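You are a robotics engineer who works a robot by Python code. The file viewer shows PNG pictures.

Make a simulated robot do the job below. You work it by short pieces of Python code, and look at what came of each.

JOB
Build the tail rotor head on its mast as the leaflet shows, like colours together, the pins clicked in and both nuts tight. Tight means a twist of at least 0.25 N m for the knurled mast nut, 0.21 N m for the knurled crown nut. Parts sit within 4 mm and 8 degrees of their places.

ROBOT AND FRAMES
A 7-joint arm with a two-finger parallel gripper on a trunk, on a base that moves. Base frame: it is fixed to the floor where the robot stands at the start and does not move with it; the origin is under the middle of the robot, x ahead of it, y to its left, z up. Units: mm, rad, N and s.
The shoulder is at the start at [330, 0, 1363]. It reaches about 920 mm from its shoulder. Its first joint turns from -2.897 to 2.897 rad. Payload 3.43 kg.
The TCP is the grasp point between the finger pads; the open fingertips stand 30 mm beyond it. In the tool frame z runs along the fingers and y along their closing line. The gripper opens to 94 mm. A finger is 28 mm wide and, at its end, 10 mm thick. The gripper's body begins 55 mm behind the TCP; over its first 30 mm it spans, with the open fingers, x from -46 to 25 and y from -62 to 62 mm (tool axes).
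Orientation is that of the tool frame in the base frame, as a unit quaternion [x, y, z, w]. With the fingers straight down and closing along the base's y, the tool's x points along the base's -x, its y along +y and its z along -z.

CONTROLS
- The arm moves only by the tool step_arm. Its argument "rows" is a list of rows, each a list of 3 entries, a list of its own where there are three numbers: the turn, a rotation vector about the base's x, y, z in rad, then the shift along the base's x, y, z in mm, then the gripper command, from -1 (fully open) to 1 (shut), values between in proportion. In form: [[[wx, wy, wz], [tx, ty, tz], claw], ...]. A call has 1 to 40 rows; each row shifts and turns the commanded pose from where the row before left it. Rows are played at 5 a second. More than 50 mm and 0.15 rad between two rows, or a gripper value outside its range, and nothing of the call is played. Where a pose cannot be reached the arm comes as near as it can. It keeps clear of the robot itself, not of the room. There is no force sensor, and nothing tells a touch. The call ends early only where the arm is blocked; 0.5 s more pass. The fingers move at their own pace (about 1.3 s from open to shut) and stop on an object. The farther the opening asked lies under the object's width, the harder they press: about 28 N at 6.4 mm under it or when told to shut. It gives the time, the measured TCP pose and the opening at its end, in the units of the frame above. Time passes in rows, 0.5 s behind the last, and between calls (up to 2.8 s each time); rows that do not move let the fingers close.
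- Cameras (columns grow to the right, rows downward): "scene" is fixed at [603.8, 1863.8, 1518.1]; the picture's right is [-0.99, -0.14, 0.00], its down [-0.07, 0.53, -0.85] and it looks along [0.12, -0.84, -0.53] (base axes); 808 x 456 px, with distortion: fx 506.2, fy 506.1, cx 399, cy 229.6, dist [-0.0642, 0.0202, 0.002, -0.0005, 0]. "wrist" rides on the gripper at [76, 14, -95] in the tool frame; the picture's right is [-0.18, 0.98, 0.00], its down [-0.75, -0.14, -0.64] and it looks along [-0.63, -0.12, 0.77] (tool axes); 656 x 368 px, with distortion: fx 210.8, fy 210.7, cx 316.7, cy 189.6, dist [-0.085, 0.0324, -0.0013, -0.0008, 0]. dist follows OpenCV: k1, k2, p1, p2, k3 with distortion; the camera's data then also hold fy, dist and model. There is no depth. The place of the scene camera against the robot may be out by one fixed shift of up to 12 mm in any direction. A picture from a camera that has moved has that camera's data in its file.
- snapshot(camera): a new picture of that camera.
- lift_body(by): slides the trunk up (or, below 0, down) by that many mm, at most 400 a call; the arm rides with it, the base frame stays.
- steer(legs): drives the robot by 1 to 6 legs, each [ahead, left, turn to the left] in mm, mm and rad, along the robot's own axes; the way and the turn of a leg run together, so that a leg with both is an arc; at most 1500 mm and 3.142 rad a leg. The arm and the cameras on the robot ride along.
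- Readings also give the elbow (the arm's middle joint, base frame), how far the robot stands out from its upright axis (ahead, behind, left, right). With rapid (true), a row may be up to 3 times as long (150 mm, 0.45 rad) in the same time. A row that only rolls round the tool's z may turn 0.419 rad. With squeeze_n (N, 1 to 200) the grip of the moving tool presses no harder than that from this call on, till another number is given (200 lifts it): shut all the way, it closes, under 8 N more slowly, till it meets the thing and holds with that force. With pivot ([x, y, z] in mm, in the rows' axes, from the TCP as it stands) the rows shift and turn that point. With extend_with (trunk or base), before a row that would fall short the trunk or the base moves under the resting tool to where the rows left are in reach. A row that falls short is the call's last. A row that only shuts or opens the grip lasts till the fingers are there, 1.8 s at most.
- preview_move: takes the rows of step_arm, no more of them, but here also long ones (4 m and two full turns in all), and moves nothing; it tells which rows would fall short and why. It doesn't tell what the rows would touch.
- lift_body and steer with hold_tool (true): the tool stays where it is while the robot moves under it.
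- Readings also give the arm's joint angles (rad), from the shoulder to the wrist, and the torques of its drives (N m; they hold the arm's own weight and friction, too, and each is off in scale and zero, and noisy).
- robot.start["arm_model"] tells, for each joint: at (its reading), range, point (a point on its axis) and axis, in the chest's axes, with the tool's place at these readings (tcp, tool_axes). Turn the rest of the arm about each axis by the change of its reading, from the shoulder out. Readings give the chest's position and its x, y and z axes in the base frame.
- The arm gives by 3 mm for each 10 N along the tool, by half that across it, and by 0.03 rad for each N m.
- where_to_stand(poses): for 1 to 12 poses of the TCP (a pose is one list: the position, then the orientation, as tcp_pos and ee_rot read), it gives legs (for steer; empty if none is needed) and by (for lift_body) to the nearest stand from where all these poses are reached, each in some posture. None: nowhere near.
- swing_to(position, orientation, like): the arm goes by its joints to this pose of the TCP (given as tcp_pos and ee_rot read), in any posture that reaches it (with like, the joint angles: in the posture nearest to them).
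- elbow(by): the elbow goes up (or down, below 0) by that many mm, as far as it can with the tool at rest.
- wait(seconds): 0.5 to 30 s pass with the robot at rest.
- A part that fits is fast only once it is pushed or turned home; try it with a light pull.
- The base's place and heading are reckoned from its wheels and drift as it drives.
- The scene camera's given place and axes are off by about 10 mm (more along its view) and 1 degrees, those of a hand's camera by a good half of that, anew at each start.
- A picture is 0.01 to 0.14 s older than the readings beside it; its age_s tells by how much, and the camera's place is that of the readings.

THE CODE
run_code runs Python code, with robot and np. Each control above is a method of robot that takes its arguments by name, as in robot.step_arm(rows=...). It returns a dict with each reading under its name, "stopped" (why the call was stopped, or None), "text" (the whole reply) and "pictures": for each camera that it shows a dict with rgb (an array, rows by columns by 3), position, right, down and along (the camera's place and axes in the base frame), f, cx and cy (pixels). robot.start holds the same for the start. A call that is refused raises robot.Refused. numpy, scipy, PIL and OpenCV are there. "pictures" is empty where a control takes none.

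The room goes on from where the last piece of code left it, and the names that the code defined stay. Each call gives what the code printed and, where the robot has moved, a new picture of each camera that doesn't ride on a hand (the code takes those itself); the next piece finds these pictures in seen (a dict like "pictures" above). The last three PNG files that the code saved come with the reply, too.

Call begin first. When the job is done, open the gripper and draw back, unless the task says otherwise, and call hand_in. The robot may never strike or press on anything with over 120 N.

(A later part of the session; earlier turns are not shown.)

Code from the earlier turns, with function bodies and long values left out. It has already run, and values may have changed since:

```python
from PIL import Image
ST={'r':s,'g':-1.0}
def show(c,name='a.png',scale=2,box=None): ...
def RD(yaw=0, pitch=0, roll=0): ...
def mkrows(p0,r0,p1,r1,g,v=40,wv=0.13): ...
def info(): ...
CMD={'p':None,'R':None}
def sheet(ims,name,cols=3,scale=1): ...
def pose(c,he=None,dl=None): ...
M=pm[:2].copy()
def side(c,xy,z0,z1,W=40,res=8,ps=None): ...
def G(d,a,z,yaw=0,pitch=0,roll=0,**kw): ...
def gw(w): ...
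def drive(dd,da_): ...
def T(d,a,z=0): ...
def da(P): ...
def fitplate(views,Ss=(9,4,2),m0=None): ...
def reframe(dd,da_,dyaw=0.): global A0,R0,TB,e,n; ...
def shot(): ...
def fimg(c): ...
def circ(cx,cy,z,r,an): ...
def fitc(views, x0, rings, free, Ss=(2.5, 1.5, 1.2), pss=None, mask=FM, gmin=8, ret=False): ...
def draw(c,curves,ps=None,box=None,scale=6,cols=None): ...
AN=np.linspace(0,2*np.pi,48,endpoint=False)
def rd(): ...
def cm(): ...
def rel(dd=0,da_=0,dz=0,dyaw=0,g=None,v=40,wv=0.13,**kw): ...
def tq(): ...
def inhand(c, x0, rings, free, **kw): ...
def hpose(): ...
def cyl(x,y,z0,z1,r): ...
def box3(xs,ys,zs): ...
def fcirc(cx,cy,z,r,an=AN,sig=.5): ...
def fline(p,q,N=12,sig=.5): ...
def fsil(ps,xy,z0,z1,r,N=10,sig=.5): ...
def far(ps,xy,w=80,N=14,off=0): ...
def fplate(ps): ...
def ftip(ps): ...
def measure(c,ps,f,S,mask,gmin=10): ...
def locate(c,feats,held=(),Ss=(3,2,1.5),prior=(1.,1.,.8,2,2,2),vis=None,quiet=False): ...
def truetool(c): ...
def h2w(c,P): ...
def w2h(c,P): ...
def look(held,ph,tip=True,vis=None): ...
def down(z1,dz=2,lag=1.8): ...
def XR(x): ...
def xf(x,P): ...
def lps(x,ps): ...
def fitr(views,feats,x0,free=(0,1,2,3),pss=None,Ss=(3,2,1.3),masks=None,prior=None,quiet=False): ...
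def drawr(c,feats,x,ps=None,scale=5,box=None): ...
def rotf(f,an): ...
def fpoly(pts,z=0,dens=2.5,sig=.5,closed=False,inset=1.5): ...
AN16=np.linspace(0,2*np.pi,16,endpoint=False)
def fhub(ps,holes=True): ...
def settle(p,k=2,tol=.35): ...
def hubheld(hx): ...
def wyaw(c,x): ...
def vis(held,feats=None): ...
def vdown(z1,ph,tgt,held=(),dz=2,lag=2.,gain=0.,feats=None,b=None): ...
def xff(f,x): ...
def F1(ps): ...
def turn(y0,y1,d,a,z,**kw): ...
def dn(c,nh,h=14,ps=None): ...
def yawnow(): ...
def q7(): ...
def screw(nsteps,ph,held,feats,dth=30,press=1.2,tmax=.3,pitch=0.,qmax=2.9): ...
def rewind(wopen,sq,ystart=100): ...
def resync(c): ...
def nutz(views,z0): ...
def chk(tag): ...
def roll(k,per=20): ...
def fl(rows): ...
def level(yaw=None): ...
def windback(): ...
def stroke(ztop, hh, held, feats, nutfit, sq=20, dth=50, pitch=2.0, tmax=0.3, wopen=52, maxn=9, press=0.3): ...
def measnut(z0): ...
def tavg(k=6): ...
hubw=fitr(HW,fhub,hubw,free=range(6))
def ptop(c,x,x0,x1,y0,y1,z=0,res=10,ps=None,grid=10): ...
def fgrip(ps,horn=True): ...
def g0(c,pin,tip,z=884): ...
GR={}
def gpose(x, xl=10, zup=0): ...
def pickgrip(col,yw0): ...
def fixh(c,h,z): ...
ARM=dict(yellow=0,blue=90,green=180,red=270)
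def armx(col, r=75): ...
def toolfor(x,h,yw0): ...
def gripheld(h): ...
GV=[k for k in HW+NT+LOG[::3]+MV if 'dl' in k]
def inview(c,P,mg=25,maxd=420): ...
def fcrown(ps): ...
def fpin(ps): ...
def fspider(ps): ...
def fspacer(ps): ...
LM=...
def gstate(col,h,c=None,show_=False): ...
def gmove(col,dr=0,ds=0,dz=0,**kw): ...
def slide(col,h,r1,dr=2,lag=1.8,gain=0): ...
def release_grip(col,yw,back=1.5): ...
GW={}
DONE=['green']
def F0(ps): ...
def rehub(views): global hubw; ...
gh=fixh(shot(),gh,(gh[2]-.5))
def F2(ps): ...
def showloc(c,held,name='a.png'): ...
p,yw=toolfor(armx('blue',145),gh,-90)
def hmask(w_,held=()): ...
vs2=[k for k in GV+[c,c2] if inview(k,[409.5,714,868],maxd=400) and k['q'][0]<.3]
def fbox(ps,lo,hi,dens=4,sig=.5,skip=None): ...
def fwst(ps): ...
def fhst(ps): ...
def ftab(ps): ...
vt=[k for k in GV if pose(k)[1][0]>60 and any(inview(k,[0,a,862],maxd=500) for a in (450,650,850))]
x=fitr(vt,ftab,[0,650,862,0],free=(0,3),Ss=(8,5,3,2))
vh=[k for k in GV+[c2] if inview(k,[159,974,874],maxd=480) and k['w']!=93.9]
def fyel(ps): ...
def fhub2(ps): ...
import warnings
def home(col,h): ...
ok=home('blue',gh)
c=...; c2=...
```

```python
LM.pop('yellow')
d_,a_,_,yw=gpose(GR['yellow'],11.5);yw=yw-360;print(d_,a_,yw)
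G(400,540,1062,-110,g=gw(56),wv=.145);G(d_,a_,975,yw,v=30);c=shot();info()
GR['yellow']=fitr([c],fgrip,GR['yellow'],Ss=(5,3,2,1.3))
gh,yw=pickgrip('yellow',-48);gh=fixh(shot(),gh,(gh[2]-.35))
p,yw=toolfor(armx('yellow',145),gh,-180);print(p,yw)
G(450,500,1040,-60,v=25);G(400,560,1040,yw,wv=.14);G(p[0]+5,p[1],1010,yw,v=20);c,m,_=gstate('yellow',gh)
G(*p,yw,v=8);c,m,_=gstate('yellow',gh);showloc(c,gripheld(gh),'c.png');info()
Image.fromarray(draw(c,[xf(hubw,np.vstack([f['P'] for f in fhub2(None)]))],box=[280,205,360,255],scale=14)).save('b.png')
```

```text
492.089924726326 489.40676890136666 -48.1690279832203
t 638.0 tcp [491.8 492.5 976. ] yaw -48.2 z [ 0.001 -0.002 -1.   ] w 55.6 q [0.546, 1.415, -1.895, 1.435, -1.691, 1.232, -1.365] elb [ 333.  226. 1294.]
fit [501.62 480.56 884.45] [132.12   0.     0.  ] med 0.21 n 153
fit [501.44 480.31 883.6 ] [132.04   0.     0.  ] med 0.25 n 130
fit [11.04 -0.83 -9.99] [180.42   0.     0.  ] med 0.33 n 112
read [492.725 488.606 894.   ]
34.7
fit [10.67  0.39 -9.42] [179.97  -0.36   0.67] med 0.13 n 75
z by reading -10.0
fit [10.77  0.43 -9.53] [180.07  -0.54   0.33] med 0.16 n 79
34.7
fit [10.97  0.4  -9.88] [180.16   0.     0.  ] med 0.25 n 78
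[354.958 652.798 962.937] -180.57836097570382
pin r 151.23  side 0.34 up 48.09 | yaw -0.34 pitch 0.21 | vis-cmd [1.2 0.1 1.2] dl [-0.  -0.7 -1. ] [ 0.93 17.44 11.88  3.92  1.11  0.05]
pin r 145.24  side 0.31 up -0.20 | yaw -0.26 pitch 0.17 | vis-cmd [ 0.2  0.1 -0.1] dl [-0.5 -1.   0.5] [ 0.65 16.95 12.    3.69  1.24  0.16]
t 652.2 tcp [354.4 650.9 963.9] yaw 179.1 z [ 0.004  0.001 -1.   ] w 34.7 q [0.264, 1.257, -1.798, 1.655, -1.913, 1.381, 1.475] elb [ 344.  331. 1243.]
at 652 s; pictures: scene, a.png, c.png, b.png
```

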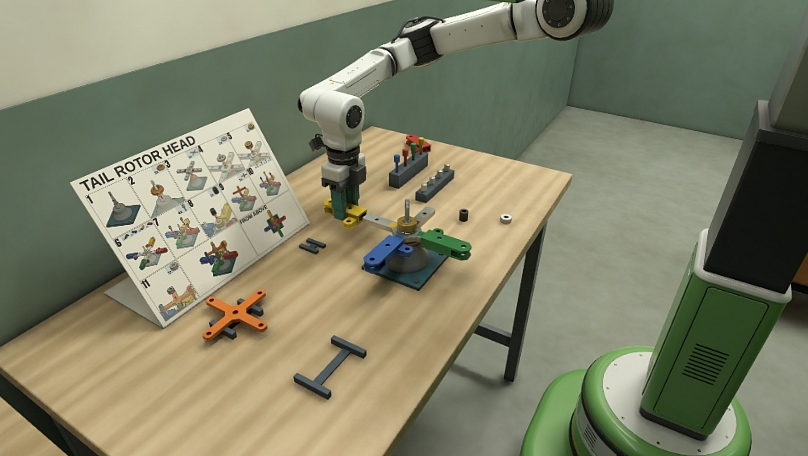

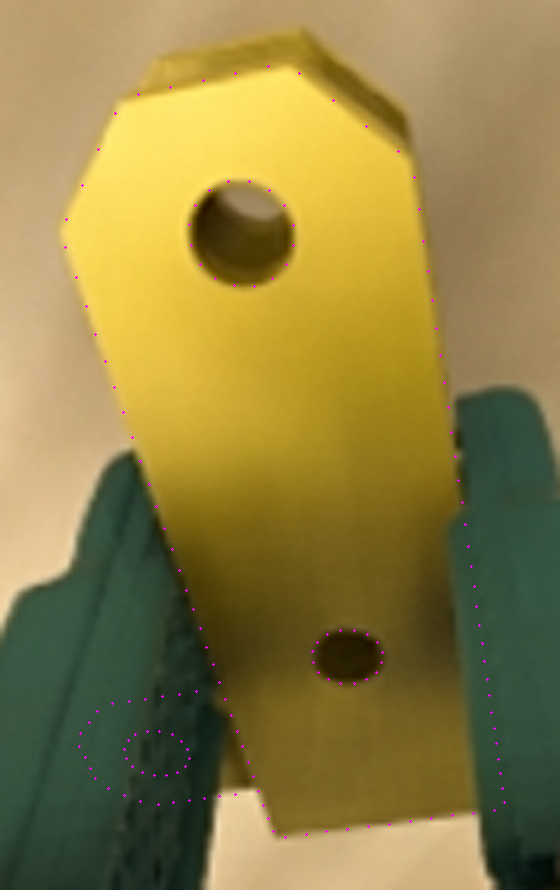

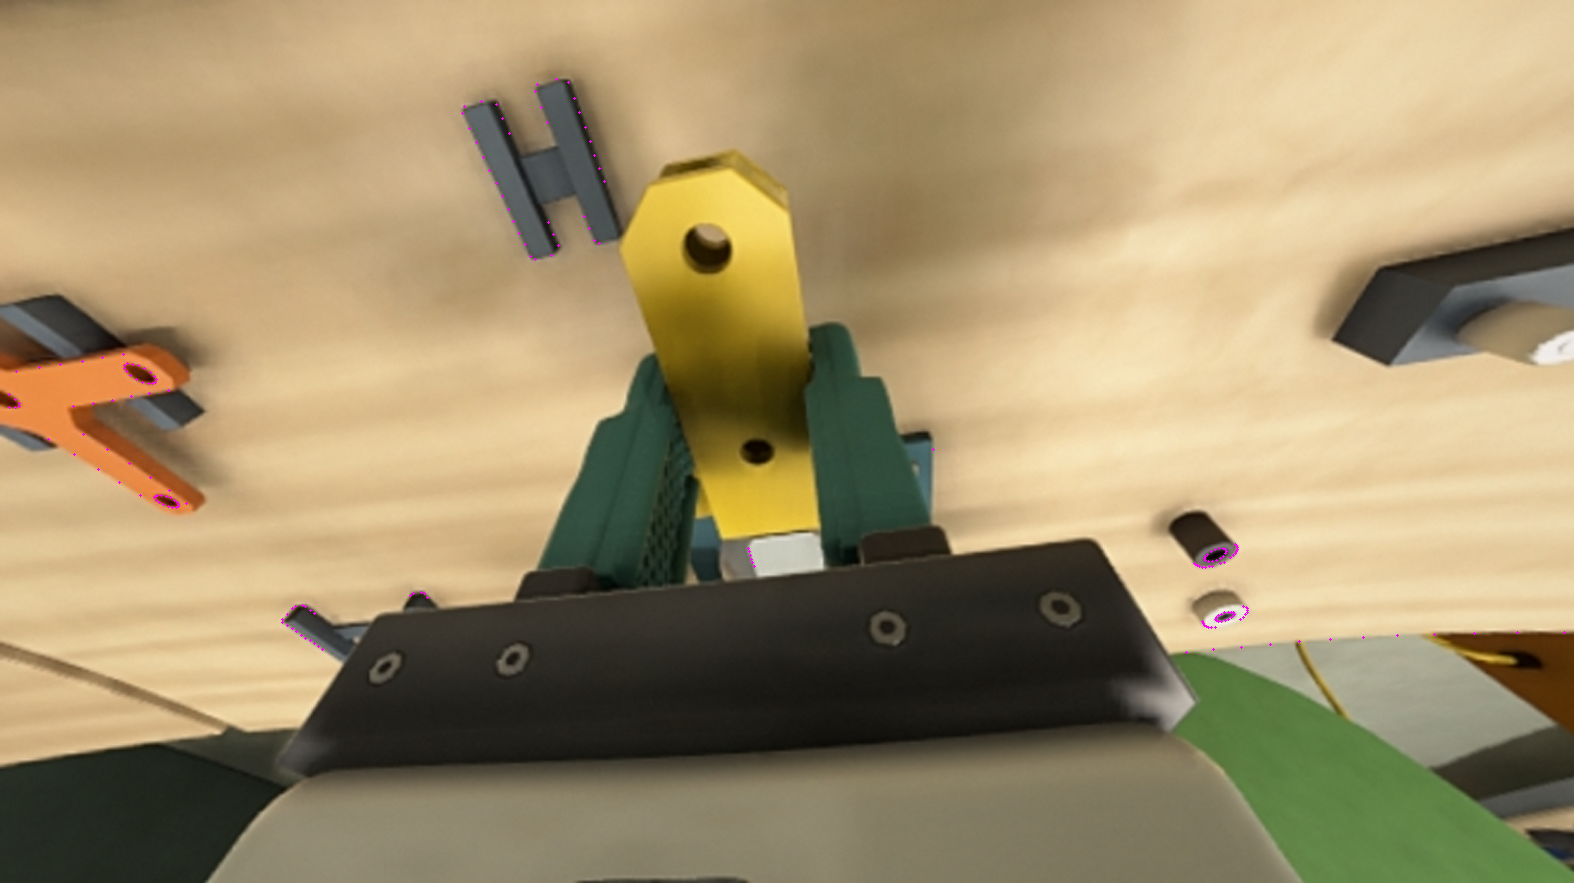

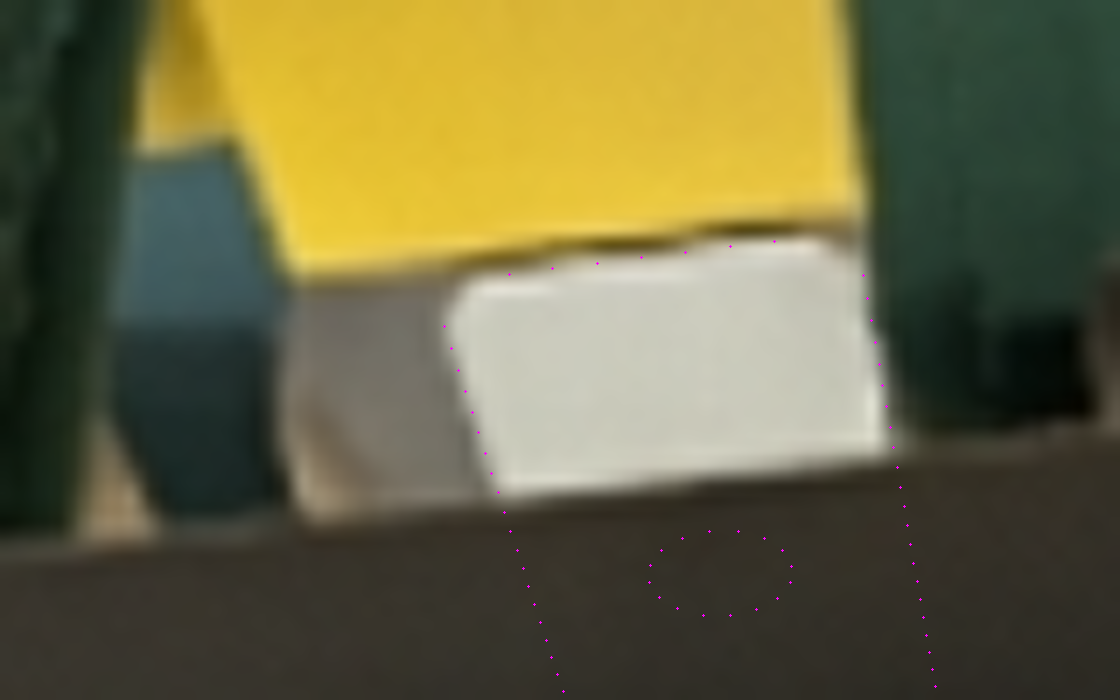

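```python
rel(dyaw=.2);gmove('yellow',-1,-.1,.3)
ok=slide('yellow',gh,128,2.2,2.6) and home('yellow',gh);print(ok)
if ok:
    GW['yellow']=release_grip('yellow',yw,1.5);DONE.append('yellow');c=vis([],F0);G(M[0],M[1],1062,-90,wv=.145);c2=vis([],F0);rehub([c,c2])
else: show(shot(),'b.png')
```

```text
pin r 142.21  side 0.56 up 0.26 | yaw -0.30 pitch 0.19 | vis-cmd [0.3 0.5 0.1] dl [ 1.4  0.6 -0.4] [ 0.72 16.51 11.95  4.02  1.15  0.15]
pin r 140.23  side 0.32 up 0.46 | yaw -0.27 pitch 0.19 | vis-cmd [0.5 0.3 0.3] dl [ 0.8 -0.7 -0.3] [ 0.53 16.58 11.93  4.31  1.1   0.27]
pin r 137.68  side 0.17 up -0.35 | yaw -0.24 pitch 0.18 | vis-cmd [ 0.1  0.2 -0.5] dl [ 1.9 -0.6 -0. ] [ 1.59 17.43 11.25  3.69  1.13  0.26]
pin r 136.26  side 0.54 up -0.10 | yaw -0.27 pitch 0.20 | vis-cmd [ 0.9  0.5 -0.3] dl [ 0.1 -0.1 -0.8] [ 0.91 17.06 11.49  4.07  1.17  0.15]
pin r 134.05  side 0.33 up 0.15 | yaw -0.29 pitch 0.22 | vis-cmd [ 0.8  0.4 -0. ] dl [ 0.8 -0.5 -0.3] [ 0.7  16.42 11.36  4.45  1.24  0.19]
pin r 131.64  side 0.50 up 0.19 | yaw -0.20 pitch 0.21 | vis-cmd [0.5 0.6 0. ] dl [-0.2 -0.5  0.1] [ 0.13 16.57 11.4   4.2   1.23 -0.16]
pin r 129.64  side 0.52 up -0.32 | yaw -0.21 pitch 0.14 | vis-cmd [ 0.7  0.7 -0.6] dl [ 1.   0.2 -0.5] [ 0.72 15.58 11.41  4.13  1.35  0.1 ]
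pin r 128.35  side 0.48 up -0.15 | yaw -0.21 pitch 0.21 | vis-cmd [ 0.3  0.6 -0.3] dl [ 0.7 -1.9 -0.1] [ 0.22 16.49 11.98  4.56  1.28 -0.13]
pin r 122.25  side 0.02 up -0.13 | yaw -0.28 pitch 0.14 | vis-cmd [ 0.2  0.  -0.4] dl [ 0.7 -0.5  0.5] [ 1.03 15.6  10.85  4.44  1.11  0.19]
pin r 116.21  side 0.39 up -0.01 | yaw -0.29 pitch 0.25 | vis-cmd [ 0.1  0.4 -0.2] dl [1.6 0.2 0.3] [ 0.67 16.28 12.27  4.79  1.3   0.23]
pin r 109.93  side 0.44 up -0.27 | yaw -0.25 pitch 0.17 | vis-cmd [-0.2  0.4 -0.5] dl [0.5 0.  0. ] [ 0.44 16.98 11.37  4.36  1.08  0.16]
pin r 105.15  side 0.44 up 0.06 | yaw -0.17 pitch 0.18 | vis-cmd [ 0.9  0.5 -0.1] dl [ 0.4 -0.1 -0.9] [-0.5  15.97 11.53  4.22  1.24 -0.04]
pin r 98.60  side 0.39 up 0.18 | yaw -0.28 pitch 0.21 | vis-cmd [0.3 0.4 0. ] dl [ 0.4 -0.6 -0.1] [ 0.67 15.54 11.1   4.54  1.22  0.04]
pin r 92.51  side 0.42 up -0.20 | yaw -0.21 pitch 0.20 | vis-cmd [ 0.2  0.4 -0.4] dl [ 0.6 -1.6 -0.4] [ 0.94 14.81 11.21  4.11  1.27 -0.12]
pin r 85.97  side 0.46 up -0.01 | yaw -0.17 pitch 0.21 | vis-cmd [-0.4  0.5 -0.2] dl [ 0.3 -0.6  0.4] [ 0.52 15.18 12.16  5.13  1.19 -0.11]
pin r 80.71  side 0.54 up -0.32 | yaw -0.11 pitch 0.16 | vis-cmd [ 0.3  0.6 -0.5] dl [ 0.3 -1.  -1.6] [-0.31 15.14 12.2   4.88  1.31 -0.33]
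pin r 78.35  side 0.57 up -0.04 | yaw -0.21 pitch 0.18 | vis-cmd [ 0.4  0.6 -0.2] dl [ 0.5 -0.4  0.8] [ 0.57 14.65 10.66  4.38  1.13  0.03]
pin r 77.35  side 0.52 up 0.24 | yaw -0.19 pitch 0.22 | vis-cmd [0.6 0.5 0.1] dl [-0.4 -0.9 -0.7] [ 0.13 14.75 11.74  4.95  1.4  -0.06]
pin r 76.20  side 0.52 up 0.26 | yaw -0.16 pitch 0.20 | vis-cmd [0.6 0.5 0.1] dl [ 1.8 -1.8  0.8] [-0.13 15.01 12.39  5.01  1.29 -0.11]
pin r 75.09  side 0.61 up -0.17 | yaw -0.11 pitch 0.21 | vis-cmd [ 0.7  0.6 -0.4] dl [ 0.3 -1.9  0.4] [ 0.84 14.18 11.06  5.05  1.34 -0.25]
pin r 74.56  side 0.41 up -0.19 | yaw -0.17 pitch 0.32 | vis-cmd [ 1.4  0.3 -0.3] dl [ 0.8 -0.1  0.8] [-0.14 14.13 11.04  5.76  1.59 -0.24]
pin r 74.56  side 0.51 up -0.24 | yaw -0.16 pitch 0.40 | vis-cmd [ 2.6  0.4 -0.3] dl [ 0.7 -0.3  0.4] [-1.4  13.7  10.21  6.54  2.07 -0.03]
home
True
fit [273.58 653.11 954.41] [-0.25  0.    0.  ] med 0.11 n 99
on arm [-0.4   0.09  1.36] 0.16
fit [198.76 653.68 948.15] [-0.32  0.    0.  ] med 0.34 n 317
green on arm [-1.15  0.32  1.05] -0.23
blue on arm [-0.66  0.16  0.63] -0.19
yellow on arm [-0.56  0.32  1.04] -0.04
at 674 s; pictures: scene, a.png, b.png
```

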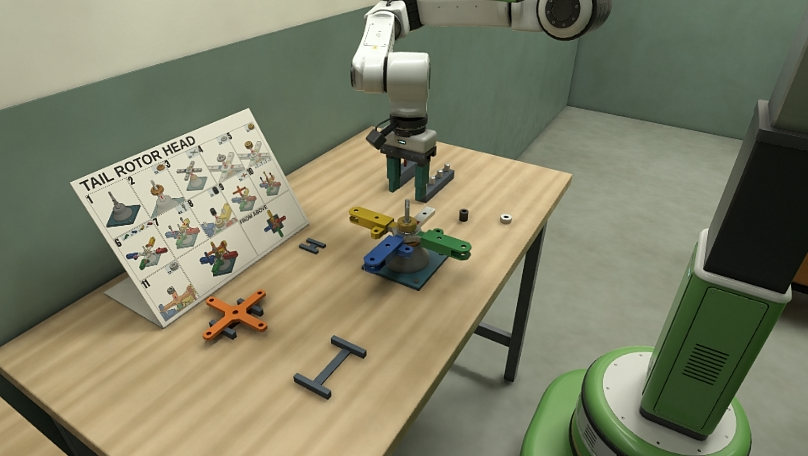

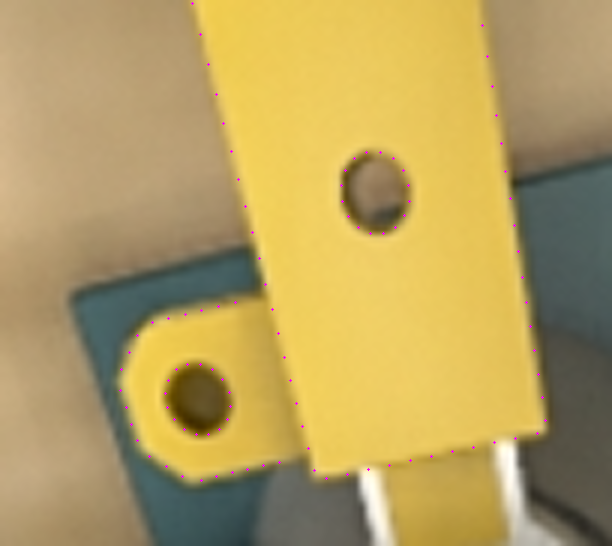

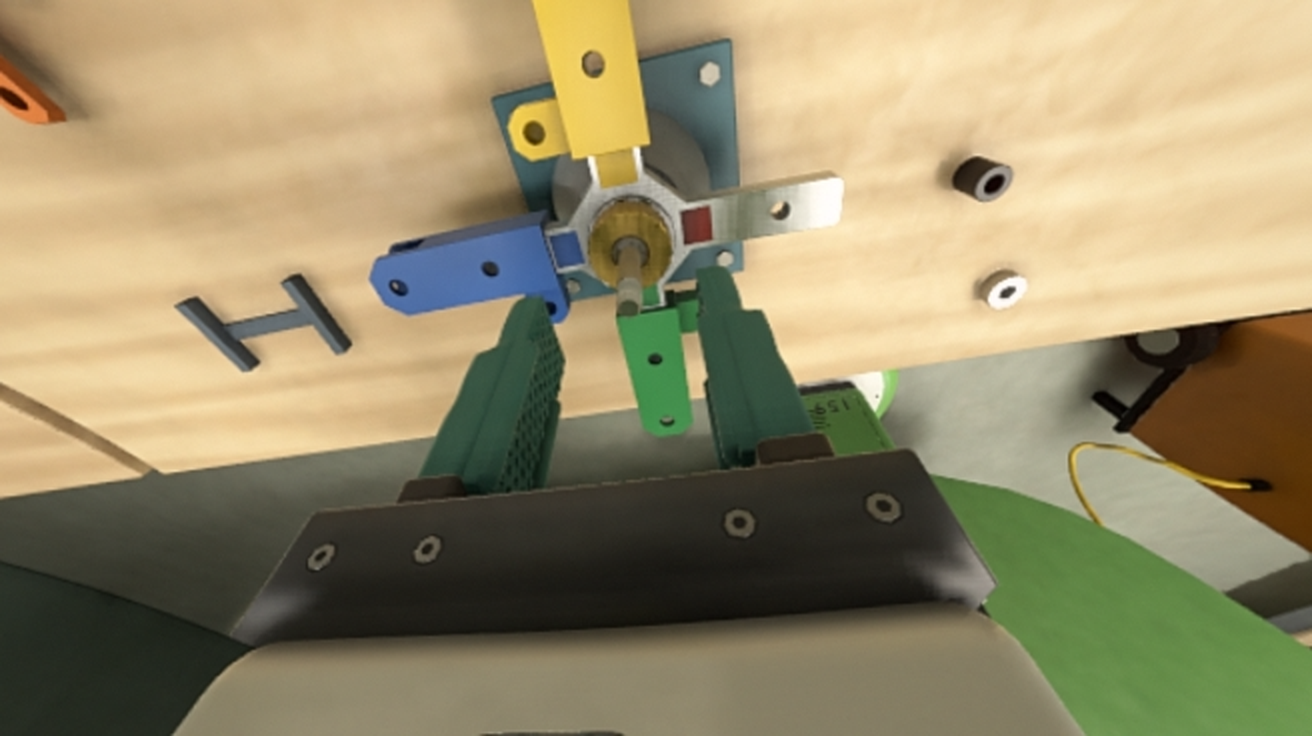

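```python
for col in DONE:
    GW[col]=armx(col,74.5)
def prevpath(pts):
    rows=[];p0=CMD['p'];r0=CMD['R']
    for d,a,z,y in pts:
        rows+=mkrows(p0,r0,T(d,a,z),RD(y),ST['g'],v=100,wv=.5);p0=T(d,a,z);r0=RD(y)
    print(len(rows),robot.preview_move(rows=fl(rows))['text'])
prevpath([(330,520,1062,-10),(330,480,1062,60),(199,490,1040,90),(199,490,963,90),(199,570,963,90),(199,570,1062,90)])
prevpath([(330,520,1062,-180),(330,480,1062,-240),(199,490,1040,-270),(199,490,963,-270),(199,570,963,-270),(199,570,1062,-270)])
G(380,450,1070,-120,g=gw(56));G(485,120,1050,-150);G(485,120,985,-150,v=25);c=shot();show(c,'a.png');info()
```

```text
11 every row is in reach
12 would fall short: row 12 (row 12: joint 6, 7 at its end (1 is at the shoulder); short by 76.0 mm and 0.0 rad; another posture of the arm reaches the last pose; with extend_with the robot looks for a place from which the rows are in reach)
t 679.4 tcp [485.4 120.3 985.4] yaw -150.4 z [-0.002 -0.001 -1.   ] w 55.8 q [1.148, 1.473, -1.92, 1.229, -1.55, 1.213, -0.424] elb [ 181.   64. 1305.]
at 679 s; pictures: scene, a.png
```

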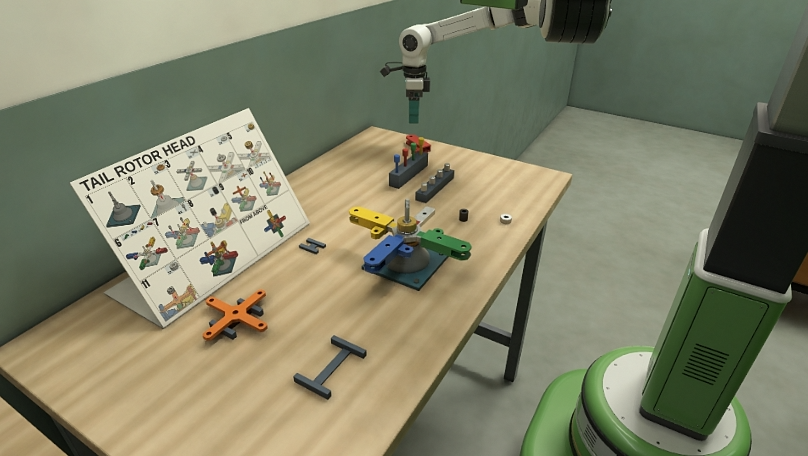

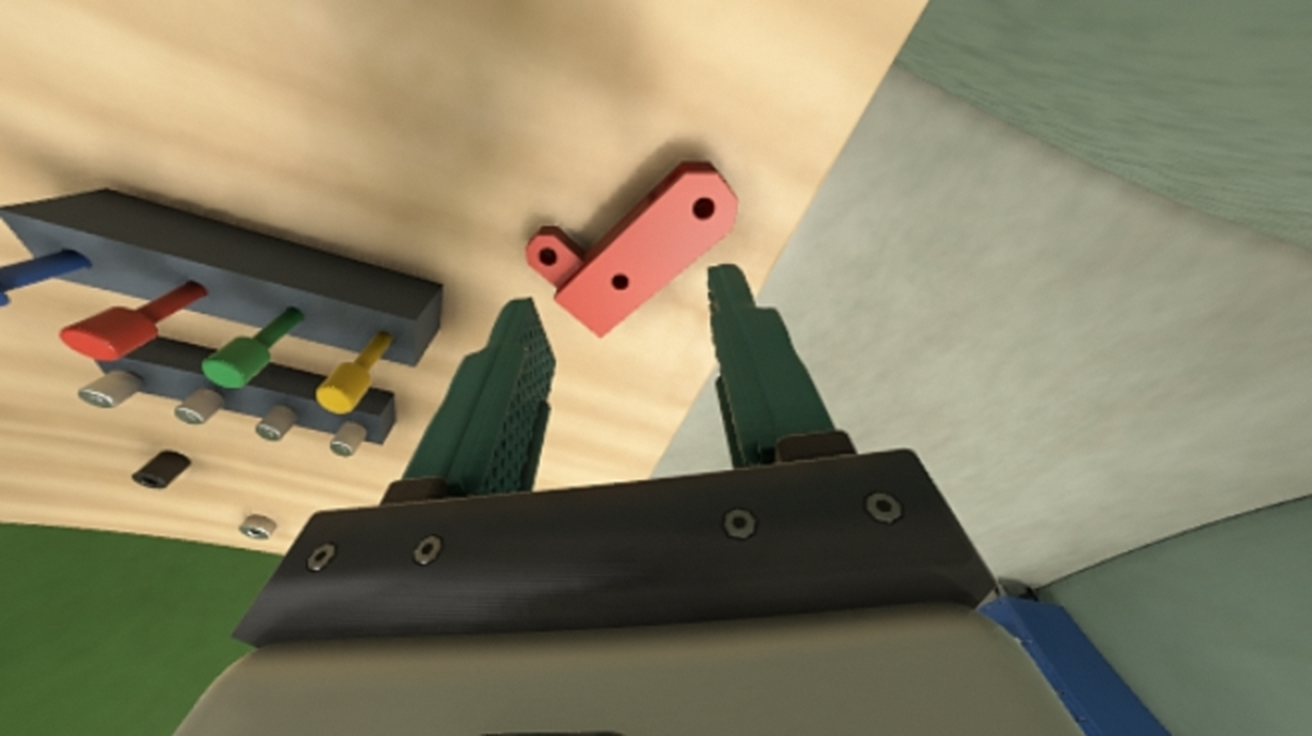

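```python
GR['red']=g0(c,(310,140.7),(351.7,104));GR['red']=fitr([c],fgrip,GR['red'],Ss=(5,3,2,1.3))
d_,a_,_,yw=gpose(GR['red'],11.5);yw=yw-360;print(d_,a_,yw);G(d_,a_,975,yw,wv=.145)
gh,yw=pickgrip('red',yw);gh=fixh(shot(),gh,(gh[2]-.35))
p,yw2=toolfor(armx('red',145),gh,90);print(p,yw2)
G(485,120,1065,yw,v=25);G(400,380,1070,-110,v=25,wv=.14);G(330,480,1065,0,wv=.14);G(300,480,1060,60,wv=.14);yw=yw2
G(p[0],p[1]-5,1020,yw,v=20);c,m,_=gstate('red',gh);info()
G(*p,yw,v=8);c,m,_=gstate('red',gh);showloc(c,gripheld(gh),'c.png');info()
Image.fromarray(draw(c,[xf(hubw,np.vstack([f['P'] for f in fhub2(None)]))],box=[280,205,360,255],scale=14)).save('b.png')
```

```text
[460.953 115.951 884.   ] 53.98298542384212
fit [461.32 116.56 884.87] [-27.32   0.     0.  ] med 0.14 n 152
471.538166363737 111.2802281071429 -207.32442407737375
fit [460.18 117.58 883.36] [-27.23   0.     0.  ] med 0.19 n 133
fit [  8.98   0.84 -10.7 ] [180.52   0.     0.  ] med 0.26 n 126
read [469.436 113.046 893.7  ]
34.8
fit [11.8   0.51 -9.93] [179.95  -0.19   0.89] med 0.14 n 68
z by reading -10.299999999999955
fit [ 11.92   0.47 -10.07] [179.94   0.04   0.82] med 0.16 n 72
34.8
fit [ 12.24   0.42 -10.42] [180.07   0.     0.  ] med 0.24 n 73
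[198.281 496.439 963.477] 89.60298504530584
pin r 150.32  side 0.21 up 55.68 | yaw -0.09 pitch -0.15 | vis-cmd [ 0.3  0.1 -0.9] dl [ 1.8 -0.7 -0. ] [ 1.08 13.19  9.13  4.8   1.16  0.07]
t 699.0 tcp [ 197.   490.4 1018.2] yaw 89.4 z [-0.001  0.003 -1.   ] w 34.6 q [0.539, 1.641, -2.1, 2.428, -1.943, 1.175, -2.756] elb [ 332.  225. 1363.]
pin r 145.98  side 1.31 up 0.61 | yaw -0.14 pitch -0.12 | vis-cmd [1.  1.2 0.5] dl [ 1.7 -1.   0.2] [ 1.38 13.23  7.95  5.19  1.02  0.08]
t 700.9 tcp [198.3 494.8 963.9] yaw 89.4 z [-0.001  0.003 -1.   ] w 34.6 q [0.497, 1.536, -2.215, 2.335, -2.075, 1.147, -2.742] elb [ 337.  236. 1322.]
at 701 s; pictures: scene, a.png, c.png, b.png
```

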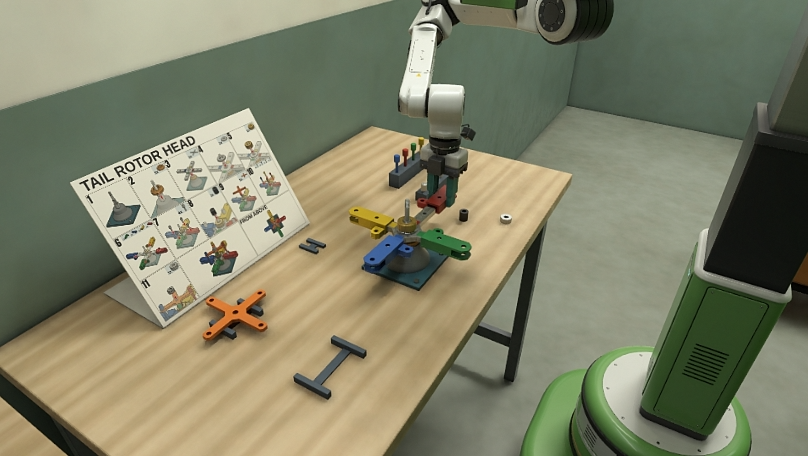

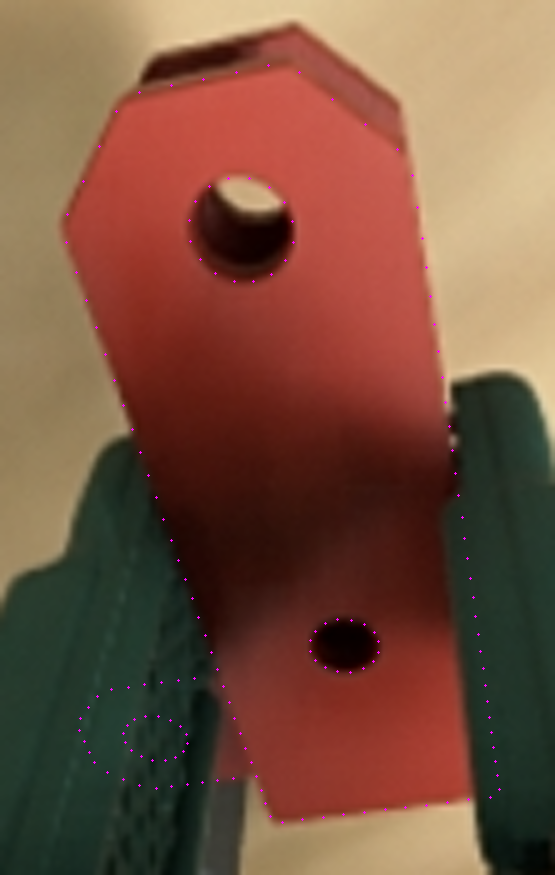

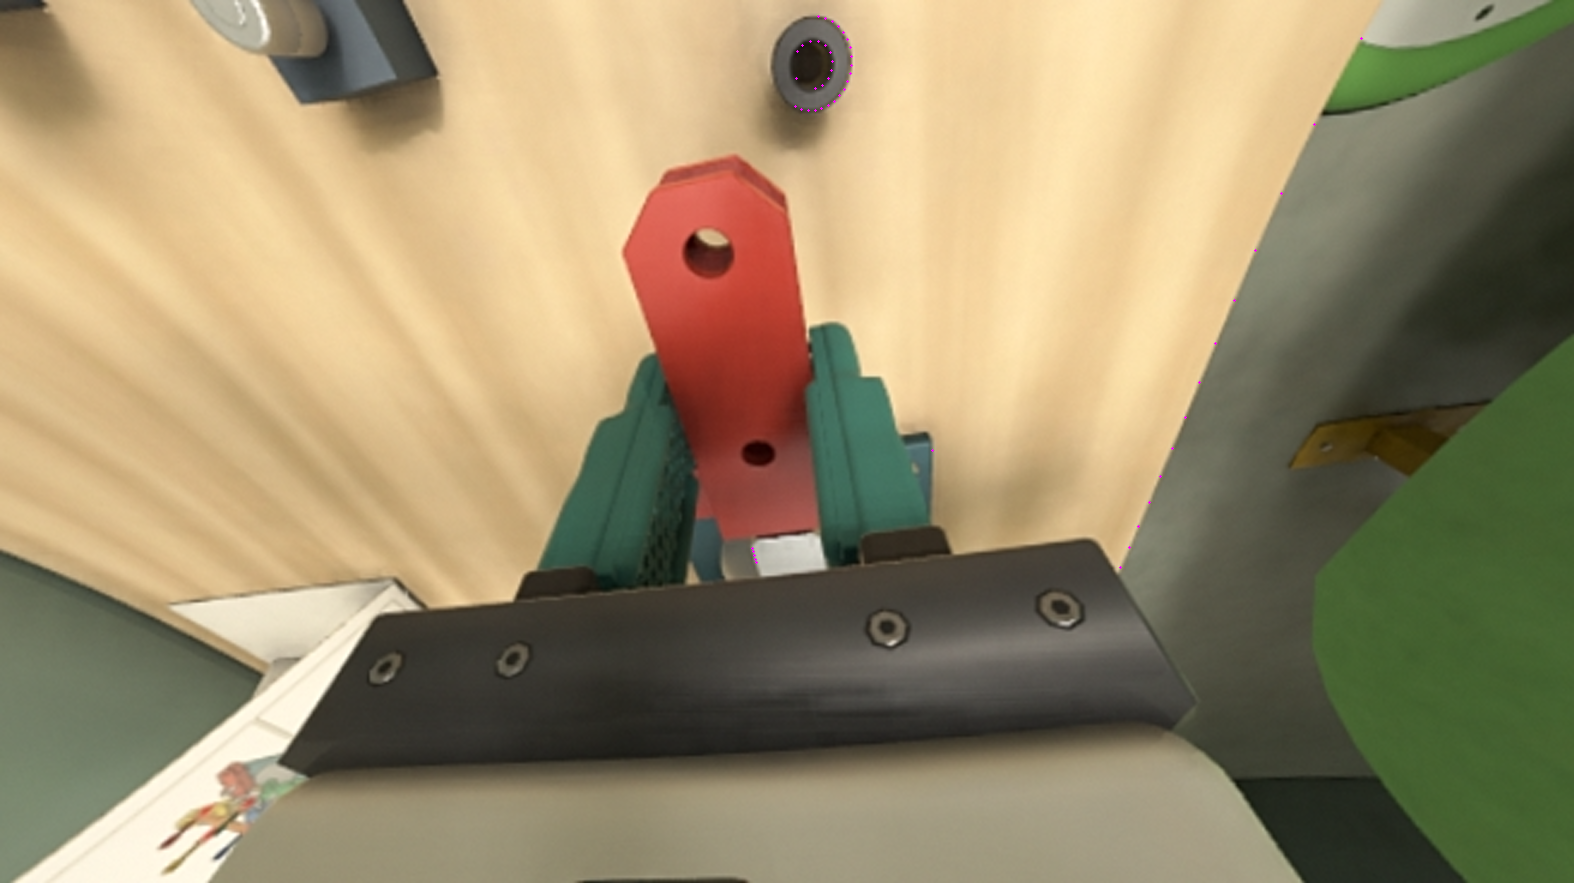

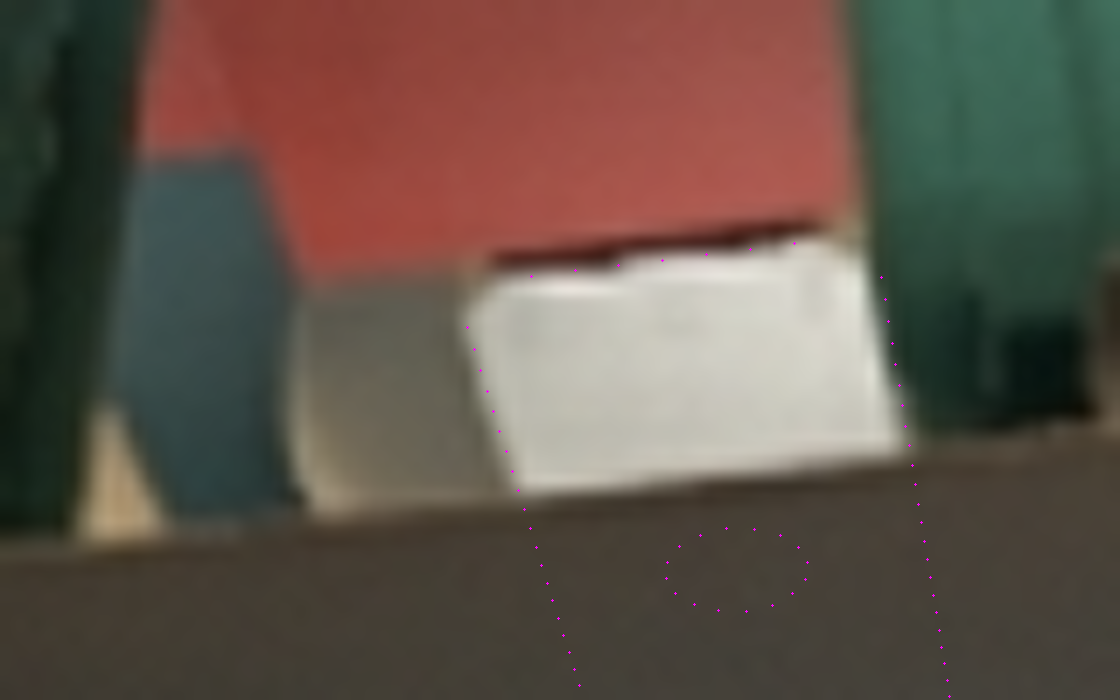

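```python
gmove('red',-1,-.8,-.2);gstate('red',gh)
ok=slide('red',gh,128,2.2,2.8) and home('red',gh);print(ok)
if ok:
    GW['red']=release_grip('red',yw,1.5);DONE.append('red');GW['red']=armx('red',74.5)
    HW=[shot()]
    for y in (0,-90,-180): G(M[0],M[1],1062,y,wv=.145);HW.append(shot())
    for k in HW: locate(k,F0,quiet=True)
    rehub(HW)
else: show(shot(),'b.png')
```

```text
pin r 145.10  side 0.90 up -0.04 | yaw -0.16 pitch -0.16 | vis-cmd [1.1 1.6 0. ] dl [-0.4 -0.4  0.4] [ 1.28 13.64  8.75  5.1   1.15  0.15]
pin r 142.20  side -0.53 up -0.59 | yaw -0.18 pitch -0.19 | vis-cmd [ 0.3  0.2 -0.5] dl [ 1.5 -0.6  0.1] [ 1.63 14.1   8.06  5.43  1.16  0.04]
pin r 140.42  side 0.04 up -0.77 | yaw -0.20 pitch -0.17 | vis-cmd [ 0.7  0.7 -0.7] dl [ 0.3 -0.7 -0.6] [ 0.72 13.25  8.59  4.97  1.21  0.24]
pin r 139.28  side -0.53 up 0.20 | yaw -0.19 pitch -0.26 | vis-cmd [1.7 0.2 0.2] dl [ 0.4 -1.1 -0.2] [ 0.32 13.1   8.35  4.87  1.28  0.27]
pin r 136.86  side -0.47 up 0.09 | yaw -0.20 pitch -0.18 | vis-cmd [1.4 0.3 0.1] dl [ 0.9 -1.8 -0.1] [ 1.53 13.66  8.71  5.28  0.99  0.09]
pin r 136.78  side -0.42 up 0.09 | yaw -0.20 pitch -0.11 | vis-cmd [3.5 0.4 0.2] dl [ 0.9 -1.8 -0. ] [-0.32 11.84  9.64  5.03  0.71 -0.91]
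BLOCKED
False
at 704 s; pictures: scene, b.png
```

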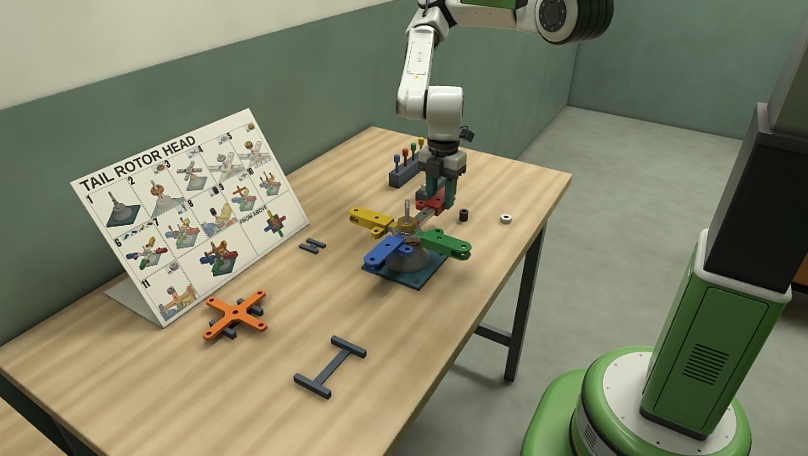

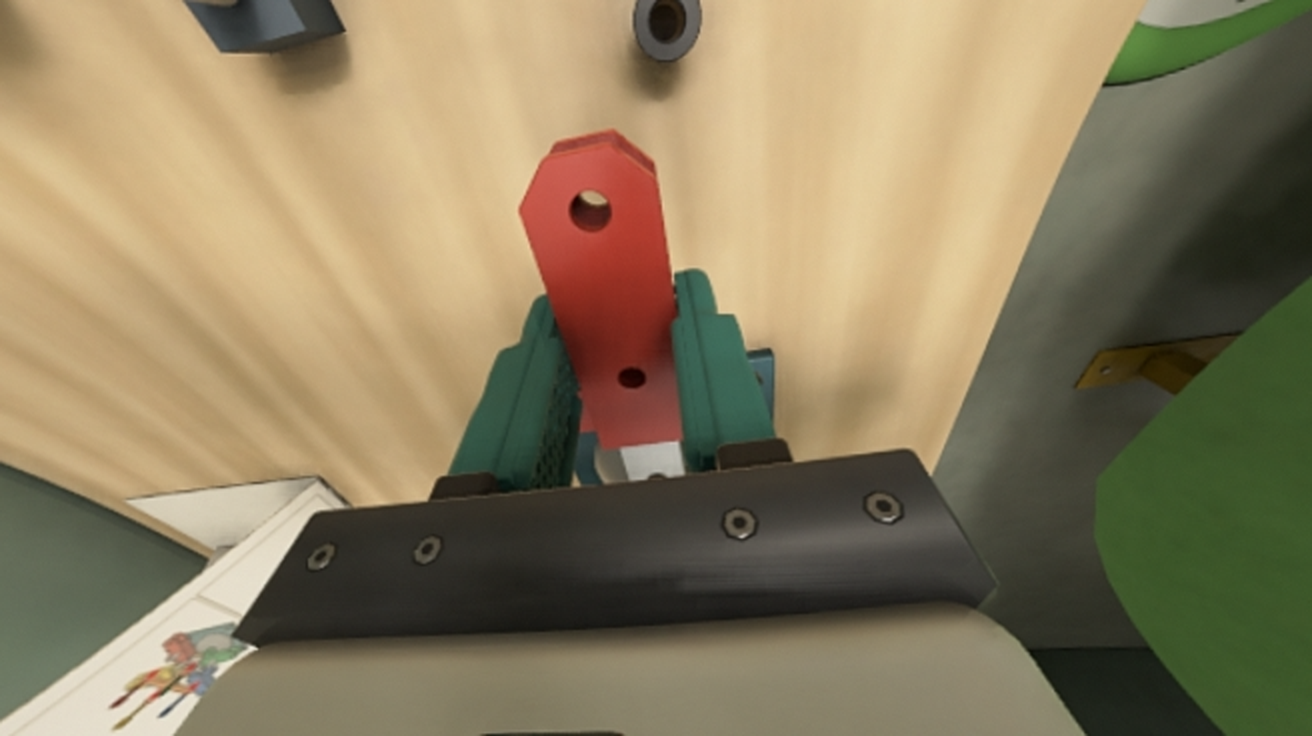

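```python
gmove('red',5,0,0);gmove('red',0,.9,0);gstate('red',gh)
ok=slide('red',gh,128,1.5,2.8) and home('red',gh);print(ok)
def finish_red():
    global HW
    GW['red']=release_grip('red',yw,1.5);DONE.append('red');GW['red']=armx('red',74.5)
    HW=[shot()]
    for y in (0,-90,-180): G(M[0],M[1],1062,y,wv=.145);HW.append(shot())
    for k in HW: locate(k,F0,quiet=True)
    rehub(HW)
if ok: finish_red()
else: show(shot(),'b.png')
```

```text
pin r 139.31  side -0.25 up -0.25 | yaw -0.22 pitch -0.20 | vis-cmd [ 1.1 -0.4 -0.2] dl [ 0.8 -0.9 -0.3] [ 0.87 13.91  8.94  5.15  1.25  0.18]
pin r 137.87  side 0.46 up 0.37 | yaw -0.21 pitch -0.27 | vis-cmd [1.2 0.3 0.4] dl [ 0.1 -1.1  0.4] [ 0.56 12.69  8.65  5.01  1.    0.35]
pin r 135.86  side 0.77 up -0.01 | yaw -0.26 pitch -0.27 | vis-cmd [ 0.7  0.6 -0. ] dl [-0.6 -1.1 -0.2] [ 0.35 13.54  8.32  4.97  1.14  0.31]
pin r 135.03  side 0.34 up 0.24 | yaw -0.25 pitch -0.27 | vis-cmd [1.4 0.2 0.2] dl [ 1.  -1.2  0.3] [ 1.05 13.53  8.68  4.54  1.17  0.19]
pin r 133.38  side 0.56 up 0.55 | yaw -0.20 pitch -0.29 | vis-cmd [1.3 0.4 0.5] dl [-0.1 -1.5 -0.2] [ 1.06 13.21  8.31  4.73  0.95  0.21]
pin r 132.44  side 0.31 up 0.71 | yaw -0.25 pitch -0.15 | vis-cmd [1.8 0.1 0.8] dl [ 1.4 -1.1  0. ] [ 1.1  13.11  8.55  4.78  1.17  0.24]
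pin r 130.39  side 0.16 up 0.93 | yaw -0.26 pitch -0.13 | vis-cmd [ 1.3 -0.1  1. ] dl [-0.1 -1.1 -0.4] [ 1.31 13.19  9.28  5.03  1.11  0.2 ]
pin r 129.32  side -0.13 up 0.58 | yaw -0.26 pitch -0.16 | vis-cmd [ 1.3 -0.4  0.6] dl [ 1.1 -1.6  1.2] [ 0.39 14.94  8.99  5.59  1.2   0.27]
pin r 122.14  side 0.57 up 0.72 | yaw -0.28 pitch -0.18 | vis-cmd [0.1 0.3 0.8] dl [ 0.5  0.8 -0.1] [ 0.97 13.06  9.08  5.1   1.19  0.11]
pin r 116.18  side 0.19 up -0.05 | yaw -0.25 pitch -0.22 | vis-cmd [ 0.1 -0.1 -0. ] dl [-0.6  0.1 -0.2] [ 0.14 14.54  9.05  4.79  1.25  0.2 ]
pin r 109.96  side -0.23 up 0.23 | yaw -0.26 pitch -0.18 | vis-cmd [-0.2 -0.5  0.3] dl [-0.5  0.1  0.1] [ 0.65 12.99  8.96  5.01  1.12  0.23]
pin r 104.80  side 0.28 up 0.09 | yaw -0.26 pitch -0.26 | vis-cmd [ 0.7 -0.   0.1] dl [ 0.5 -0.3 -0.1] [ 0.62 13.14  8.25  4.2   1.09  0.03]
pin r 98.51  side 0.64 up 0.13 | yaw -0.17 pitch -0.21 | vis-cmd [0.3 0.4 0.2] dl [ 0.3 -0.3 -0.6] [ 0.58 13.78  8.77  5.03  1.19  0.21]
pin r 93.43  side 0.71 up 0.28 | yaw -0.27 pitch -0.24 | vis-cmd [1.2 0.3 0.3] dl [ 1.  -0.7  0.2] [ 0.56 13.15  9.61  4.44  1.21  0.19]
pin r 86.02  side 0.83 up 0.13 | yaw -0.21 pitch -0.27 | vis-cmd [-0.2  0.5  0.1] dl [ 0.2 -1.  -1.1] [ 1.52 14.67  9.83  4.34  1.02  0.15]
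pin r 80.01  side 0.77 up 0.75 | yaw -0.19 pitch -0.10 | vis-cmd [-0.3  0.4  0.9] dl [ 0.6 -0.3 -0.3] [ 1.73 15.1   9.86  3.56  1.01  0.11]
pin r 77.47  side 0.58 up -0.11 | yaw -0.24 pitch -0.17 | vis-cmd [-0.5  0.2 -0. ] dl [ 0.  -0.3 -1.2] [ 1.15 13.98  9.55  4.26  1.01  0.1 ]
pin r 76.68  side 0.44 up 0.26 | yaw -0.30 pitch -0.25 | vis-cmd [-0.  -0.   0.3] dl [ 1.3 -0.1 -0.4] [ 0.65 12.63  9.08  4.73  1.12  0.21]
pin r 75.47  side -0.05 up 0.43 | yaw -0.25 pitch -0.23 | vis-cmd [-0.  -0.5  0.4] dl [-0.1 -1.  -0.4] [ 0.97 13.53  8.99  3.78  1.13  0.25]
pin r 74.07  side 0.54 up -0.10 | yaw -0.22 pitch -0.19 | vis-cmd [-0.2  0.1 -0. ] dl [-1.3 -0.1  0.2] [ 0.11 14.24  9.49  4.    0.93  0.26]
pin r 73.79  side 0.51 up -0.20 | yaw -0.15 pitch 0.02 | vis-cmd [0.7 0.1 0. ] dl [ 1.1 -0.8  0. ] [-0.37 14.26 11.06  3.48  0.84 -0.35]
home
True
fit [198.22 579.2  954.99] [269.92   0.     0.  ] med 0.16 n 97
on arm [-0.52 -0.12  1.94] 0.25
fit [198.9  653.74 948.15] [0.05 0.   0.  ] med 0.39 n 249
green on arm [-0.45 -0.02  0.13] -0.59
blue on arm [-0.35 -0.16 -0.34] -0.3
yellow on arm [-0.42 -0.31  0.16] -0.45
red on arm [-0.29 -0.09 -0.49] -0.19
at 733 s; pictures: scene, a.png, b.png
```

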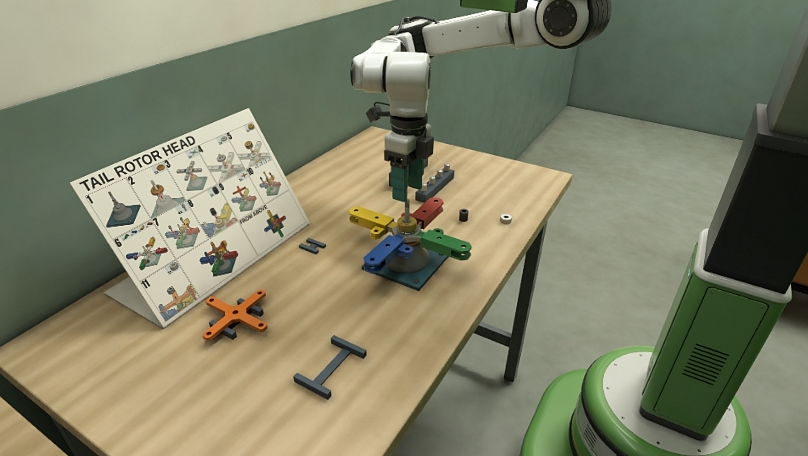

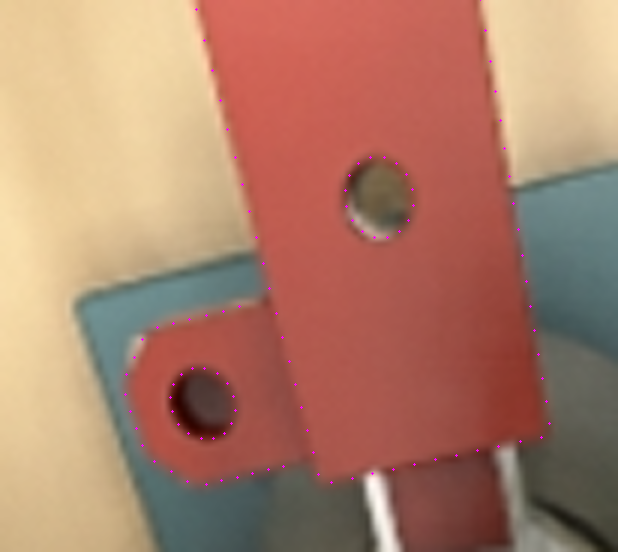

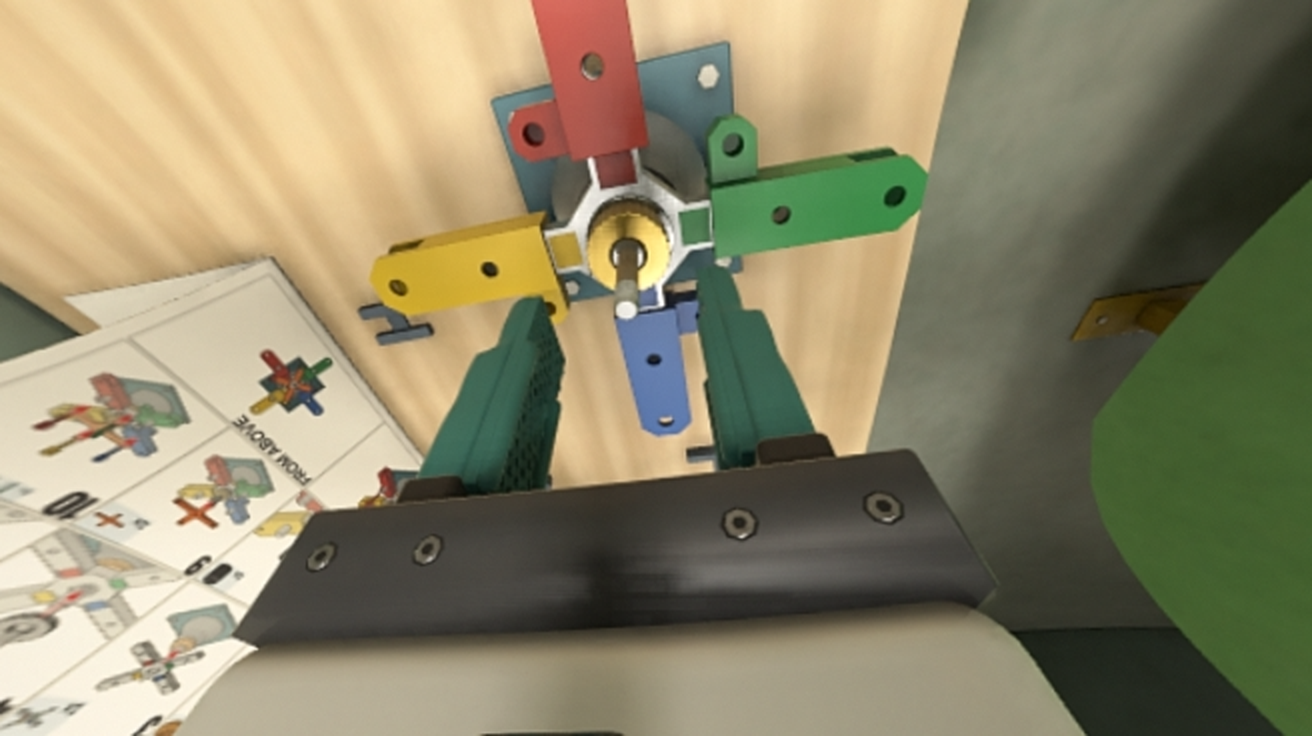

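```python
def refine(views,it=2,held=()):
    for i in range(it):
        for col in DONE:
            x=GW[col].copy();x[2]=953.0;GW[col]=fitr(views,fgrip,x,free=(0,1,3),quiet=True,Ss=(2,1.3))
        for k in views: locate(k,F2,held,quiet=True,Ss=(2,1.3))
    for col in DONE: print(col,(GW[col][:2]-M).round(2),'r %.2f'%np.linalg.norm(GW[col][:2]-hubw[:2]),np.degrees(GW[col][3]).round(2))
hubw[3]=np.radians(-.1)
refine(HW);print([(truetool(k)[1]-k['cmd']).round(1) for k in HW])
G(300,450,1062,-90,wv=.145,g=gw(30));G(300,390,975,-90,v=25);P1=vis([],F2)
G(290,385,975,0,wv=.145);P2=vis([],F2);G(275,390,945,0,20,v=15);P3=vis([],F2);info()
pin=fitc([P1,P2,P3],[300,390.9,905.2,7.3],[(0,0,(-100,100))],[0,1,2,3],mask=hmask(30),Ss=(3,2,1.3))
sheet([side(P3,pin[:2],860,920,40,12),draw(P2,[circ(*pin[:3],pin[3],AN)],scale=12),draw(P1,[circ(*pin[:3],pin[3],AN)],scale=12)],'a.png',3);show(P3,'b.png')
```

```text
green [-74.86   0.05] r 74.54 179.55
blue [-0.22 74.7 ] r 74.59 89.71
yellow [74.17 -0.12] r 74.49 -0.37
red [ -0.37 -74.43] r 74.53 269.84
[array([-0.2, -0.4,  0.2]), array([ 0.3,  0.3, -0.2]), array([-1.2,  0.7, -0. ]), array([0.2, 0.1, 0.1])]
t 740.8 tcp [273.8 391.6 944.7] yaw -0.4 z [ 0.34   0.004 -0.94 ] w 29.7 q [0.894, 1.511, -2.313, 2.358, -2.564, 1.168, -1.346] elb [ 253.  116. 1321.]
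fit [299.61 392.18 906.21   7.7 ] med 0.19 95
at 741 s; pictures: scene, a.png, b.png
```

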